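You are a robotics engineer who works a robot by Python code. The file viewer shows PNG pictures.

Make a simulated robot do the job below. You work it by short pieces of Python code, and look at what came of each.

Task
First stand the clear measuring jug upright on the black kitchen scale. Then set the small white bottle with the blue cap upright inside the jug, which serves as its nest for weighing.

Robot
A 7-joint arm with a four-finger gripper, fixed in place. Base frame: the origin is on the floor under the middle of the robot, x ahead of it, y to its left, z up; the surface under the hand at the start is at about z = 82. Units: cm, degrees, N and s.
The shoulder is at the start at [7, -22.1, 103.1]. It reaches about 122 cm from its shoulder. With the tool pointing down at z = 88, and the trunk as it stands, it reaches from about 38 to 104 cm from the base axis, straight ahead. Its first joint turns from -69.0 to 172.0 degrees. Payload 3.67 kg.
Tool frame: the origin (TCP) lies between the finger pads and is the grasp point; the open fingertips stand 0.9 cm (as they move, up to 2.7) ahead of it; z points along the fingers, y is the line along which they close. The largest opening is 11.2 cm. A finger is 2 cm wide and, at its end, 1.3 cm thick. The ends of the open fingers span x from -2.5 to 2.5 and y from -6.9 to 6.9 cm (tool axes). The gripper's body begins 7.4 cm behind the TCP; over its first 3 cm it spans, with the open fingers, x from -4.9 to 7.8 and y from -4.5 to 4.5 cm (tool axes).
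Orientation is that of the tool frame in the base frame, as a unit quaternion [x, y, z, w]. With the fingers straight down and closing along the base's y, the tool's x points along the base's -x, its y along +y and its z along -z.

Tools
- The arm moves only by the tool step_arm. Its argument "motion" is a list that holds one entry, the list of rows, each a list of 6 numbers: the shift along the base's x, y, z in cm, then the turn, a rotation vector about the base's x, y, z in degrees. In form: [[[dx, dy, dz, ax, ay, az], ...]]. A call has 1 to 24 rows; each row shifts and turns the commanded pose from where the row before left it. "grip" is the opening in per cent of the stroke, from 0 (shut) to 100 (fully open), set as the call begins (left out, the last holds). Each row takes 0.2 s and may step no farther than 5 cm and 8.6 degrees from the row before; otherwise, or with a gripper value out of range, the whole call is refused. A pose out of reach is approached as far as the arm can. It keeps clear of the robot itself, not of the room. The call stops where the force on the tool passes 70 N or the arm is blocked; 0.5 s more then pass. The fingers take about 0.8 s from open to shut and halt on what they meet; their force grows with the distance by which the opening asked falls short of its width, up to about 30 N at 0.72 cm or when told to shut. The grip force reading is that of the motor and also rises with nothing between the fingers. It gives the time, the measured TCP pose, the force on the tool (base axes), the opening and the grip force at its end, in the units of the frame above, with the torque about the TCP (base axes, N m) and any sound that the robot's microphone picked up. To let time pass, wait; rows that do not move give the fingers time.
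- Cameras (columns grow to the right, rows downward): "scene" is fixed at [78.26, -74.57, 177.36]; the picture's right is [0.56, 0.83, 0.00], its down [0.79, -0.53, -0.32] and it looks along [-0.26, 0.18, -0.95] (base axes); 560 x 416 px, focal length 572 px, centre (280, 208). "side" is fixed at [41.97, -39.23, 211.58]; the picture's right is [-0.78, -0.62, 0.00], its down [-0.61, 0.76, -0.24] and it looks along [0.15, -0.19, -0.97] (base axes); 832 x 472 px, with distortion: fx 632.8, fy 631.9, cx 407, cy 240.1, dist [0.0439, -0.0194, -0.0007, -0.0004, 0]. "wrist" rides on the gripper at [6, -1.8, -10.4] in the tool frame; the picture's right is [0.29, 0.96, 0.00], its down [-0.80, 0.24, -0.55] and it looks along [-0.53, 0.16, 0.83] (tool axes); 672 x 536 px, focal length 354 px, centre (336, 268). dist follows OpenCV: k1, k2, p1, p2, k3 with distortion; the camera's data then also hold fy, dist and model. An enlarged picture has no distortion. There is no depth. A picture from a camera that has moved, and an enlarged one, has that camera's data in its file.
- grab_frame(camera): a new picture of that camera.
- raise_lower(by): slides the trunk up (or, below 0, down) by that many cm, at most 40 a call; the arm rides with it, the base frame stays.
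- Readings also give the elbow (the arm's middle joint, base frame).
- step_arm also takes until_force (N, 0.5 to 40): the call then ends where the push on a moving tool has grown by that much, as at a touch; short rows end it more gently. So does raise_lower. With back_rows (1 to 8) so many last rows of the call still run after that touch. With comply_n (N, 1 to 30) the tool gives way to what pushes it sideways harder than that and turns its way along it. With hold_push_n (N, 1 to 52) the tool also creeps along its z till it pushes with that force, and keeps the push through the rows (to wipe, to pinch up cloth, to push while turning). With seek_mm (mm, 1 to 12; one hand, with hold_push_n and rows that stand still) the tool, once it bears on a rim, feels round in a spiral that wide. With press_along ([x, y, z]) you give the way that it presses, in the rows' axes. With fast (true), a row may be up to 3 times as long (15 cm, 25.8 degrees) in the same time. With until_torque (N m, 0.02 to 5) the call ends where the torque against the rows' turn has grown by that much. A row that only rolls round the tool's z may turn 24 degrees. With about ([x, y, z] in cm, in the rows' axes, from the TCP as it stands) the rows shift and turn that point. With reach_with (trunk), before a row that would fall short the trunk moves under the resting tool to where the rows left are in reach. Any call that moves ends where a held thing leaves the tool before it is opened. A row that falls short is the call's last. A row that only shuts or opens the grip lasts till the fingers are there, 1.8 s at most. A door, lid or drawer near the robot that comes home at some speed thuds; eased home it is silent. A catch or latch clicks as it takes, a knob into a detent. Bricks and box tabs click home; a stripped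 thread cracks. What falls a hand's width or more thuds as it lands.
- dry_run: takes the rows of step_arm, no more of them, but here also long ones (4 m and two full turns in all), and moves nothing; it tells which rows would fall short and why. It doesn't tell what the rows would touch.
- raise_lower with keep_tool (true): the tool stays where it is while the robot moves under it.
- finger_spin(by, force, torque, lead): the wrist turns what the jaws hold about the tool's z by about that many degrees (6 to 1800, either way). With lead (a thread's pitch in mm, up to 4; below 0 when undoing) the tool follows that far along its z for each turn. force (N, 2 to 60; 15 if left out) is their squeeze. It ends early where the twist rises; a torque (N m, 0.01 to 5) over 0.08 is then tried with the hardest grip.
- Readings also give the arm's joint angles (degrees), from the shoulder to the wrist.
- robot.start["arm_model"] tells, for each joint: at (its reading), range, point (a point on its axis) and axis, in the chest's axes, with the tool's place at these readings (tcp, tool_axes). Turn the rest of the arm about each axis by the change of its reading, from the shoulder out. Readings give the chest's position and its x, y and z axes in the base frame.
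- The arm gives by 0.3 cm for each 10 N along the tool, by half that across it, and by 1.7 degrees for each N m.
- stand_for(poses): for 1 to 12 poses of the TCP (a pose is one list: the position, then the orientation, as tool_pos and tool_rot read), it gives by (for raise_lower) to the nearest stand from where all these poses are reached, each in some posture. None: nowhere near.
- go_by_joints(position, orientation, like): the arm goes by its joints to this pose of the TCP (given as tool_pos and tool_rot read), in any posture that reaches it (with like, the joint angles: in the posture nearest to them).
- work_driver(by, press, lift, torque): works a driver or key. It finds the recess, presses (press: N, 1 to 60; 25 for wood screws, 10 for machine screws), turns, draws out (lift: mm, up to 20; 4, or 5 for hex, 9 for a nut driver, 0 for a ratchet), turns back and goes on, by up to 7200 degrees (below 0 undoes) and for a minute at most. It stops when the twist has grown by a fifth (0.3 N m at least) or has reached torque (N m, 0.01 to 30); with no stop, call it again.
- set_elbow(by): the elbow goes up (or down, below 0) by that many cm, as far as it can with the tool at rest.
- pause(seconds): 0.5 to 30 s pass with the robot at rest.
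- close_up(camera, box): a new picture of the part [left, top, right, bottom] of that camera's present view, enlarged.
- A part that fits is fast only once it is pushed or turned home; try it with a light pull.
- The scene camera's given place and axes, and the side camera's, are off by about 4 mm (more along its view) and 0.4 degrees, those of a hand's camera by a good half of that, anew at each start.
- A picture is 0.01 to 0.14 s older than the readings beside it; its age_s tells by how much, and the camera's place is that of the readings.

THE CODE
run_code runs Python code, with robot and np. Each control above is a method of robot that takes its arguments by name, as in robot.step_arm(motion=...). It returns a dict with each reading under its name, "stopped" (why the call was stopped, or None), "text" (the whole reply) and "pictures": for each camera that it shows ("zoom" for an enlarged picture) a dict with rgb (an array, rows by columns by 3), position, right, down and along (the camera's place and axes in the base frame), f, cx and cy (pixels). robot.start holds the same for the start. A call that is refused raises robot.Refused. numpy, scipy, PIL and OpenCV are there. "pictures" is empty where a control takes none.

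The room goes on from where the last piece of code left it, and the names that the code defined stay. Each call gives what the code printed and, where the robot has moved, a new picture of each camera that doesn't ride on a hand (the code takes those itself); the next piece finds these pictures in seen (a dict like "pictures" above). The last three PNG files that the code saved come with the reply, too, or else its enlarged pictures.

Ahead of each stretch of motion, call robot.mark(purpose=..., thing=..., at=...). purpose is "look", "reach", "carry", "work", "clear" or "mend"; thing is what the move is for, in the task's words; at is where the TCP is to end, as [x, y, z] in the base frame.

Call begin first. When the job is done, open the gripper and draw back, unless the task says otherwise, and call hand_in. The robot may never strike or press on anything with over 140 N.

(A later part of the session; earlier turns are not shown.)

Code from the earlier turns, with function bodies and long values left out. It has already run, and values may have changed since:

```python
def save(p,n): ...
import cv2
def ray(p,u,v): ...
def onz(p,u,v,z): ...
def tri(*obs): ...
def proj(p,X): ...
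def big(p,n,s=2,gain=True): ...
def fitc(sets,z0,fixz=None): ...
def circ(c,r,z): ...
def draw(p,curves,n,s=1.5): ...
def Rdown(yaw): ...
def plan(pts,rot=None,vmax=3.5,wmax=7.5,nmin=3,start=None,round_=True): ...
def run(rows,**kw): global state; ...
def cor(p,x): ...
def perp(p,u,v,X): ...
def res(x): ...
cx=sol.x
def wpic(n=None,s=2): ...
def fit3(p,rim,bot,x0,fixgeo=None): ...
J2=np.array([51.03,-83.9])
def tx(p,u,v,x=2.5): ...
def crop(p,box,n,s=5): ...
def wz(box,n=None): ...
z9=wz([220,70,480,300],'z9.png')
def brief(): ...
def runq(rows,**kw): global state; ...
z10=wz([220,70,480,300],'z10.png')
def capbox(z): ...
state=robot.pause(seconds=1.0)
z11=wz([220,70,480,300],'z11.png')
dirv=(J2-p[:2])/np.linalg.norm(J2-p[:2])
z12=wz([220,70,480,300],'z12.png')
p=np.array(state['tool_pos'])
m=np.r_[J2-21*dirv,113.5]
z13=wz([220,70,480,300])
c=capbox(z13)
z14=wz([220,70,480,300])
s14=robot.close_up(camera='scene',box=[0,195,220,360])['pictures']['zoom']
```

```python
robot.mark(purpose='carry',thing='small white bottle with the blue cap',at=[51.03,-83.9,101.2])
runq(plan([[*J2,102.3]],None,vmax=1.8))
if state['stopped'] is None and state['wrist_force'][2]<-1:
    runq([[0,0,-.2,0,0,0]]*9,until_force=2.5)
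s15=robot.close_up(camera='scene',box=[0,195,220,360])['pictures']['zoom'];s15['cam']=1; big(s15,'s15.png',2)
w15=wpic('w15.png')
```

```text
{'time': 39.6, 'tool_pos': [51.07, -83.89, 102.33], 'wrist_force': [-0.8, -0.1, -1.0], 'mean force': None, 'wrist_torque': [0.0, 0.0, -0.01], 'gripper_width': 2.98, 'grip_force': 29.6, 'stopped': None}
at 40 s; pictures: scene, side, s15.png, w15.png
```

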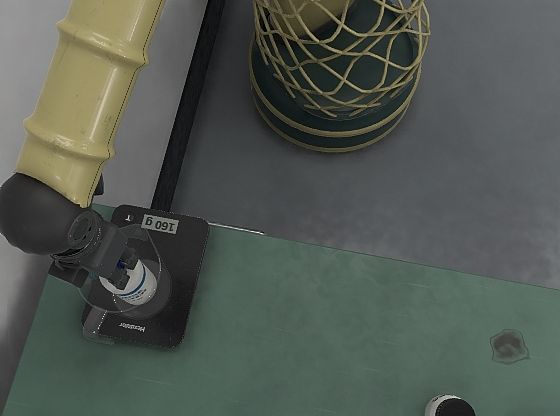

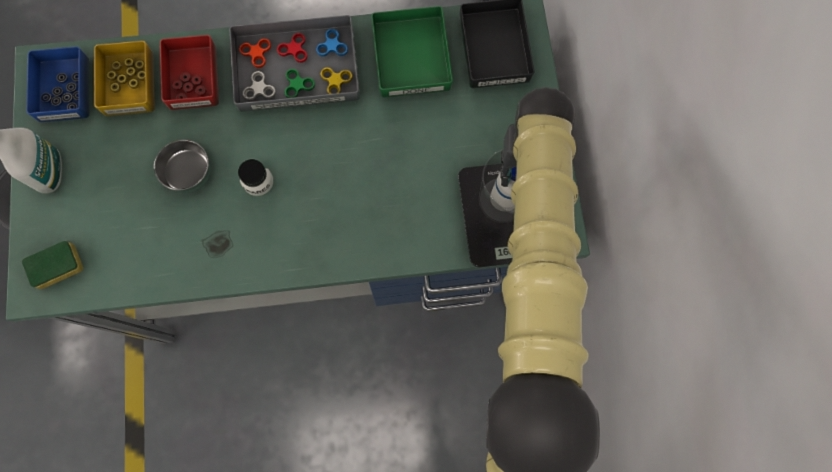

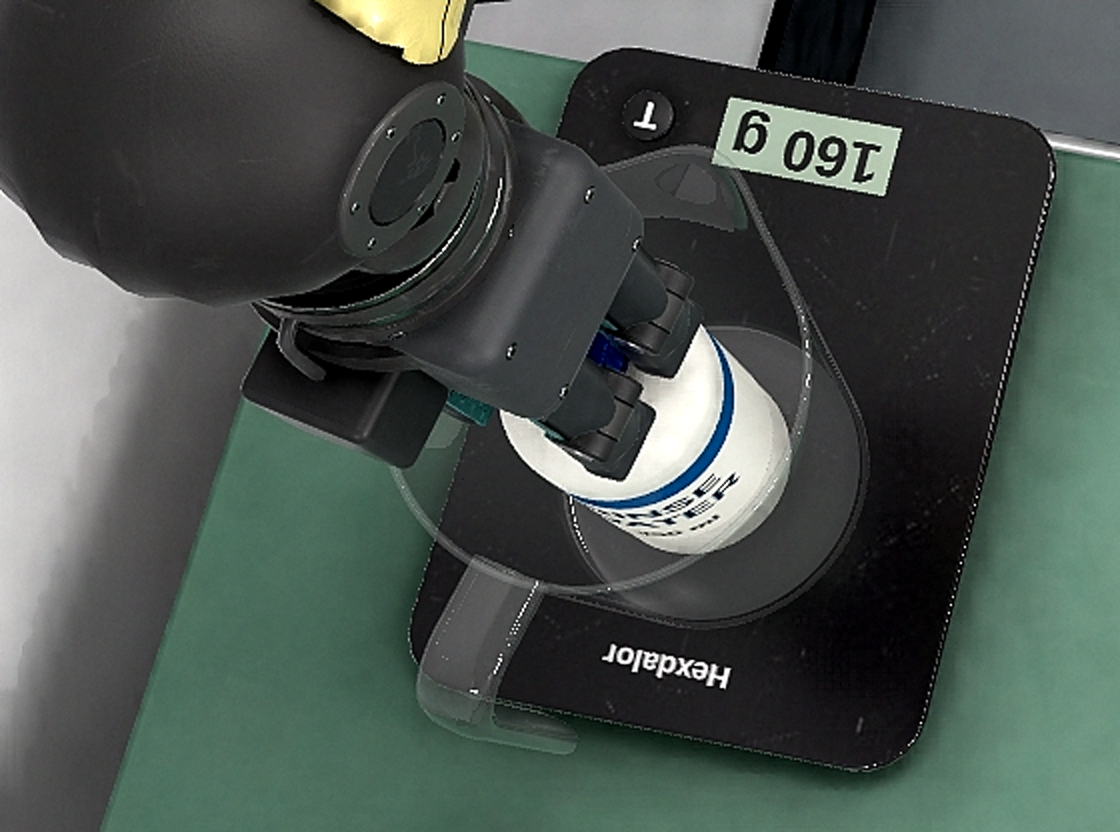

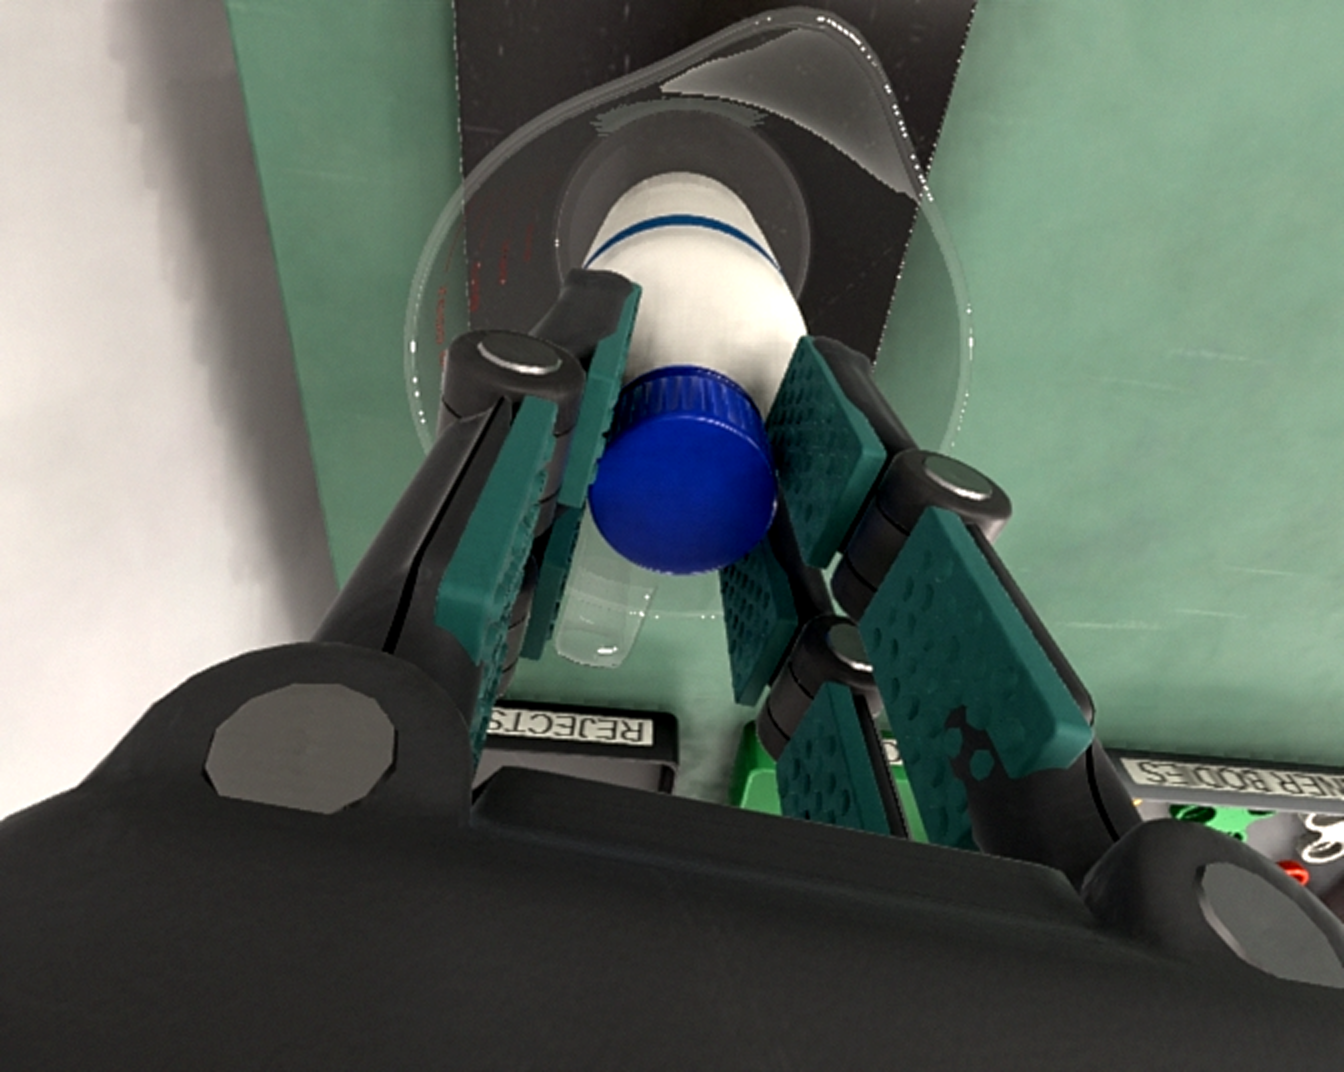

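```python
robot.mark(purpose='carry',thing='small white bottle with the blue cap',at=[51.03,-83.9,101.2])
runq([[0,0,-.2,0,0,0]]*8,until_force=3)
s16=robot.close_up(camera='scene',box=[0,195,220,360])['pictures']['zoom'];s16['cam']=1; big(s16,'s16.png',2)
```

```text
{'time': 41.6, 'tool_pos': [50.87, -83.77, 101.32], 'wrist_force': [-0.1, -0.8, -1.9], 'mean force': None, 'wrist_torque': [0.02, 0.01, -0.02], 'gripper_width': 2.98, 'grip_force': 29.8, 'stopped': "stopped in row 7: the force on the tool changed by as much as was asked; the commanded pose now lies on the row's line, as far along as the tool got"}
at 42 s; pictures: scene, side, s16.png
```

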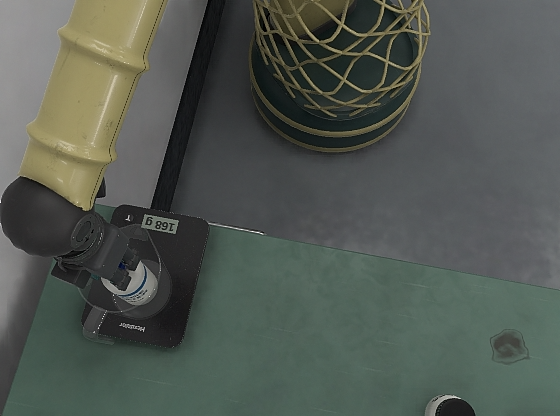

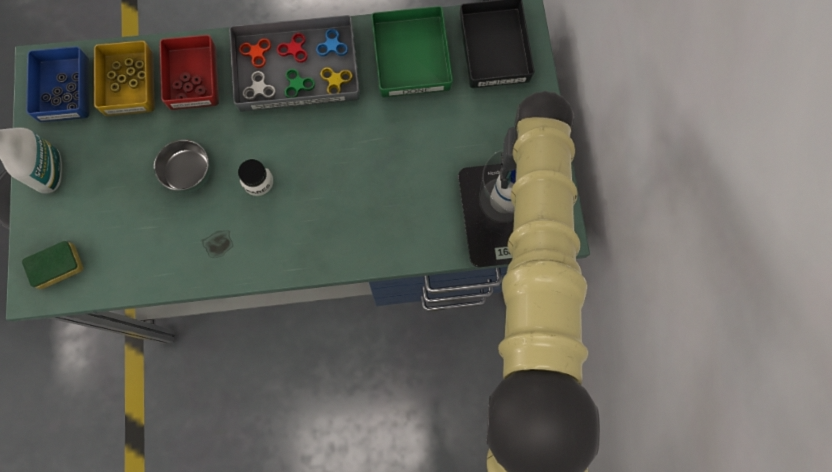

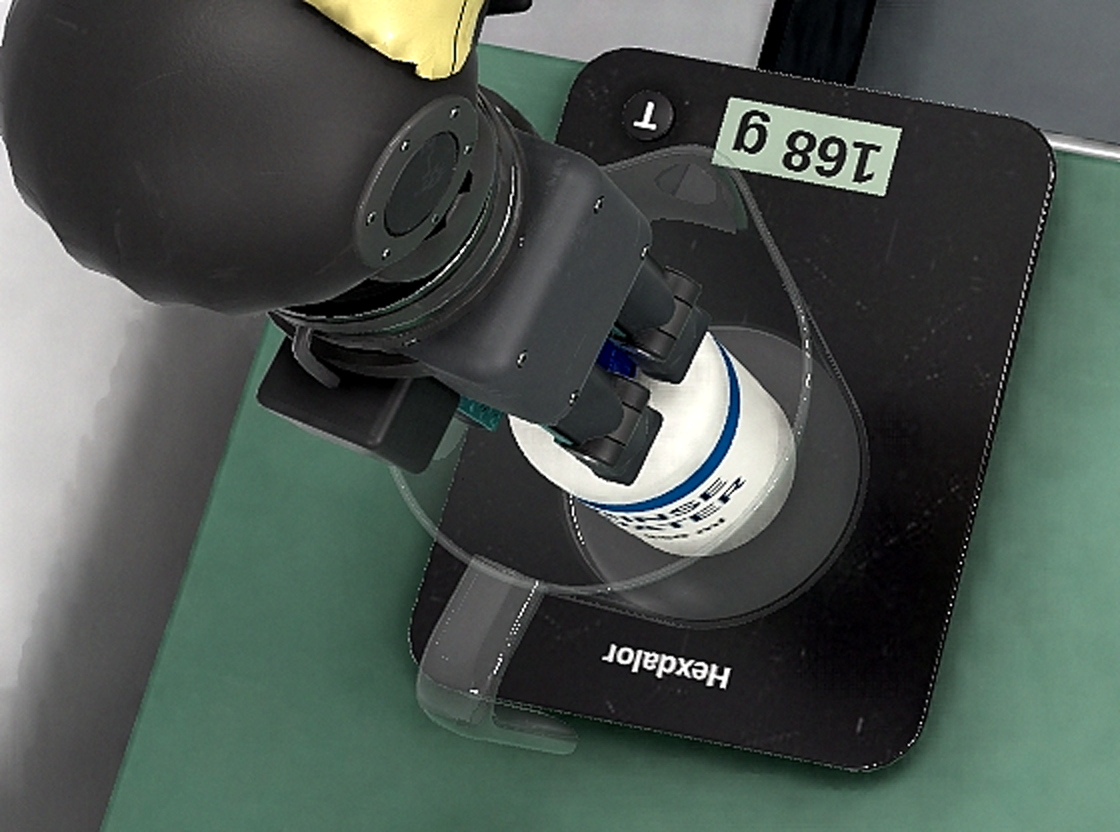

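```python
p=np.array(state['tool_pos']);e=np.r_[p[:2]-10*dirv,116]
robot.mark(purpose='clear',thing='small white bottle with the blue cap',at=e.round(2).tolist())
runq([[0]*6],grip=58)
runq(plan([[*p[:2],113],e],None,vmax=3.2),grip=100)
s17=robot.close_up(camera='scene',box=[0,195,220,360])['pictures']['zoom'];s17['cam']=1
d17=robot.close_up(camera='side',box=[440,120,590,275])['pictures']['zoom'];d17['cam']=2
cv=[circ(p,1.6,101.05),circ(p,3.1,84.2),circ(J2,5.93,98.1)]
draw(cor(s17,cx),cv,'a.png',2);draw(cor(d17,cx),cv,'b.png')
w17=wpic();draw(cor(w17,cx),cv,'c.png')
```

```text
{'time': 42.1, 'tool_pos': [50.89, -83.73, 101.32], 'wrist_force': [0.1, -0.2, 0.3], 'mean force': [0.13, 0.27, -0.63], 'wrist_torque': [0.0, 0.02, 0.01], 'gripper_width': 6.5, 'grip_force': 0.1, 'stopped': None}
{'time': 44.7, 'tool_pos': [57.47, -76.33, 116.19], 'wrist_force': [-0.8, 0.1, -0.4], 'mean force': None, 'wrist_torque': [-0.01, -0.01, -0.02], 'gripper_width': 11.2, 'grip_force': 0.1, 'stopped': None}
at 45 s; pictures: scene, side, a.png, b.png, c.png
```

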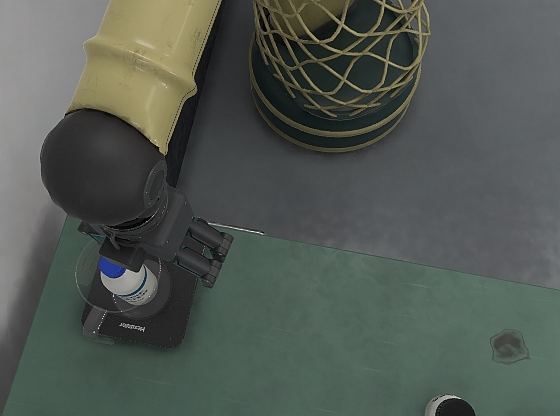

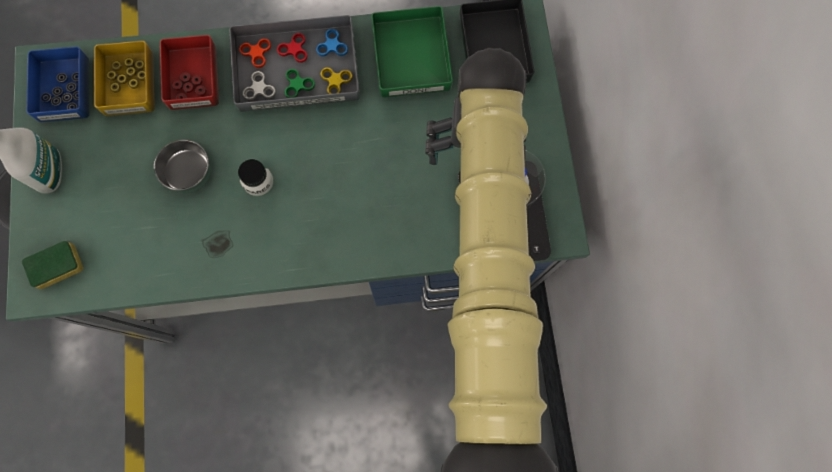

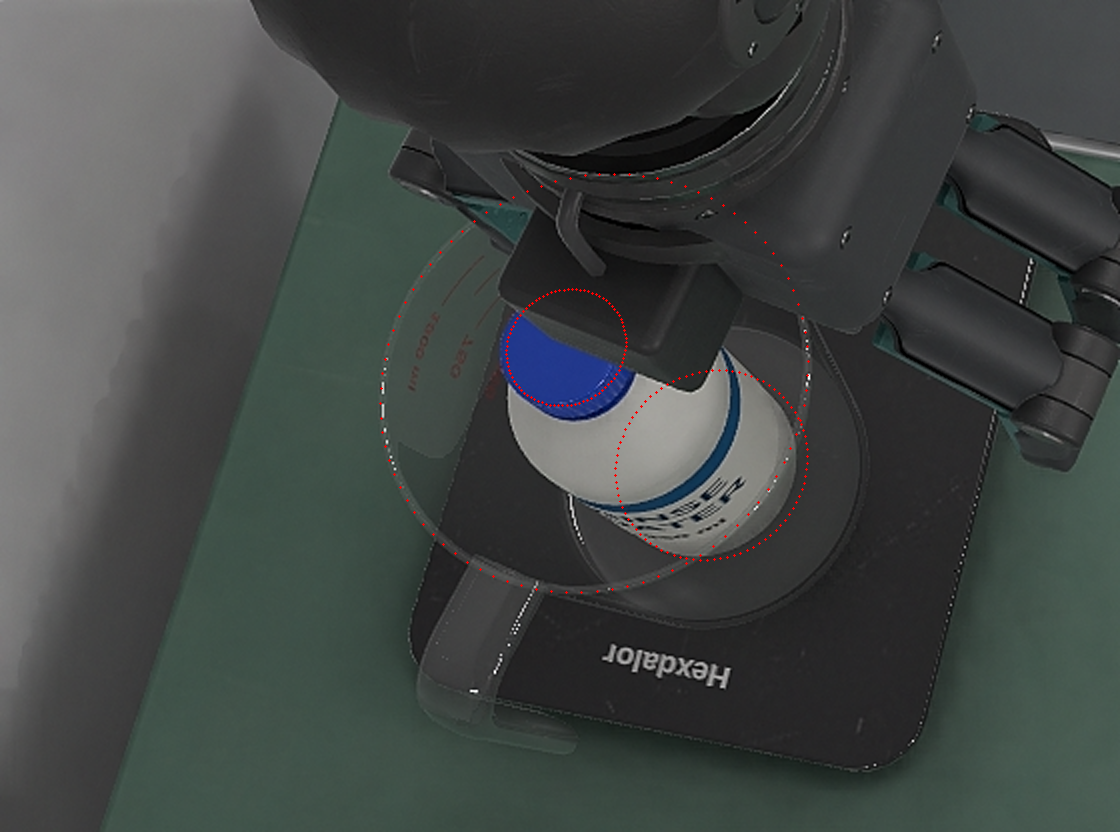

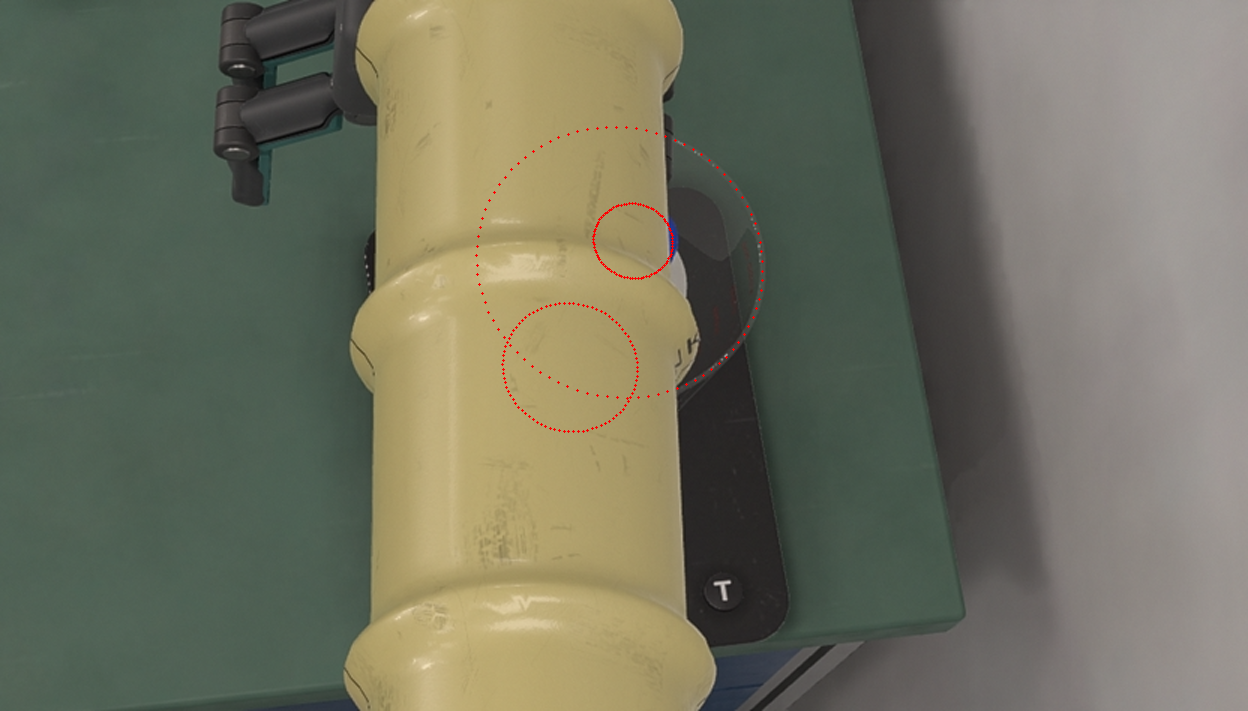

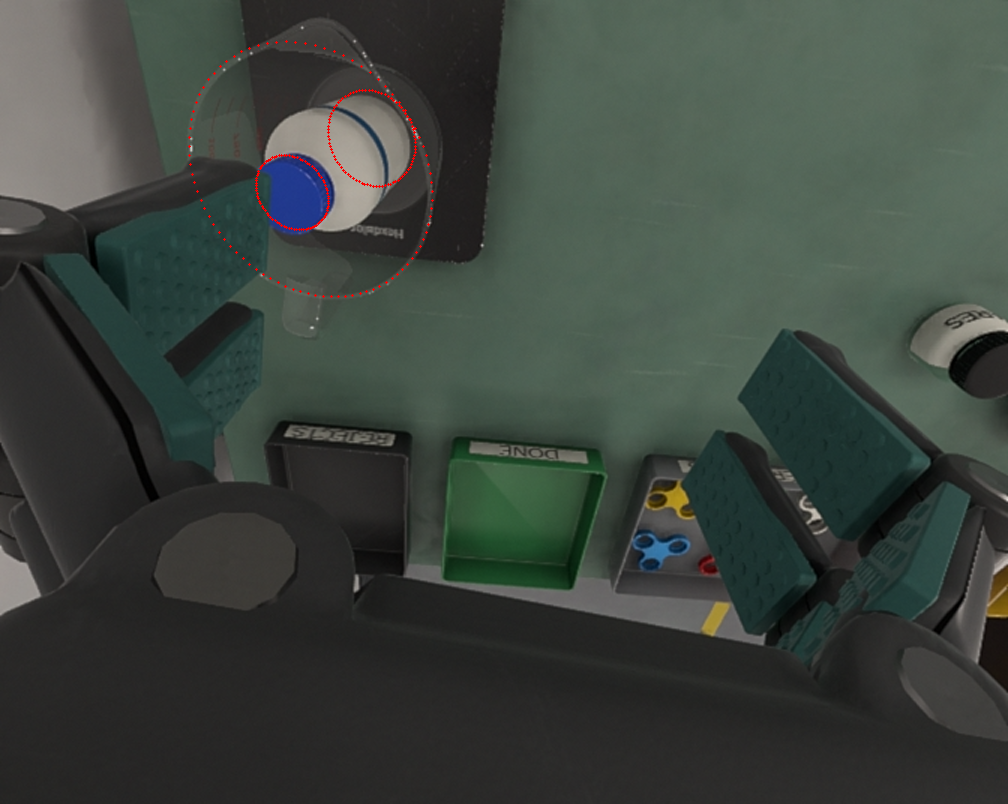

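Request:
hand_in()

```text
Handed in.
```

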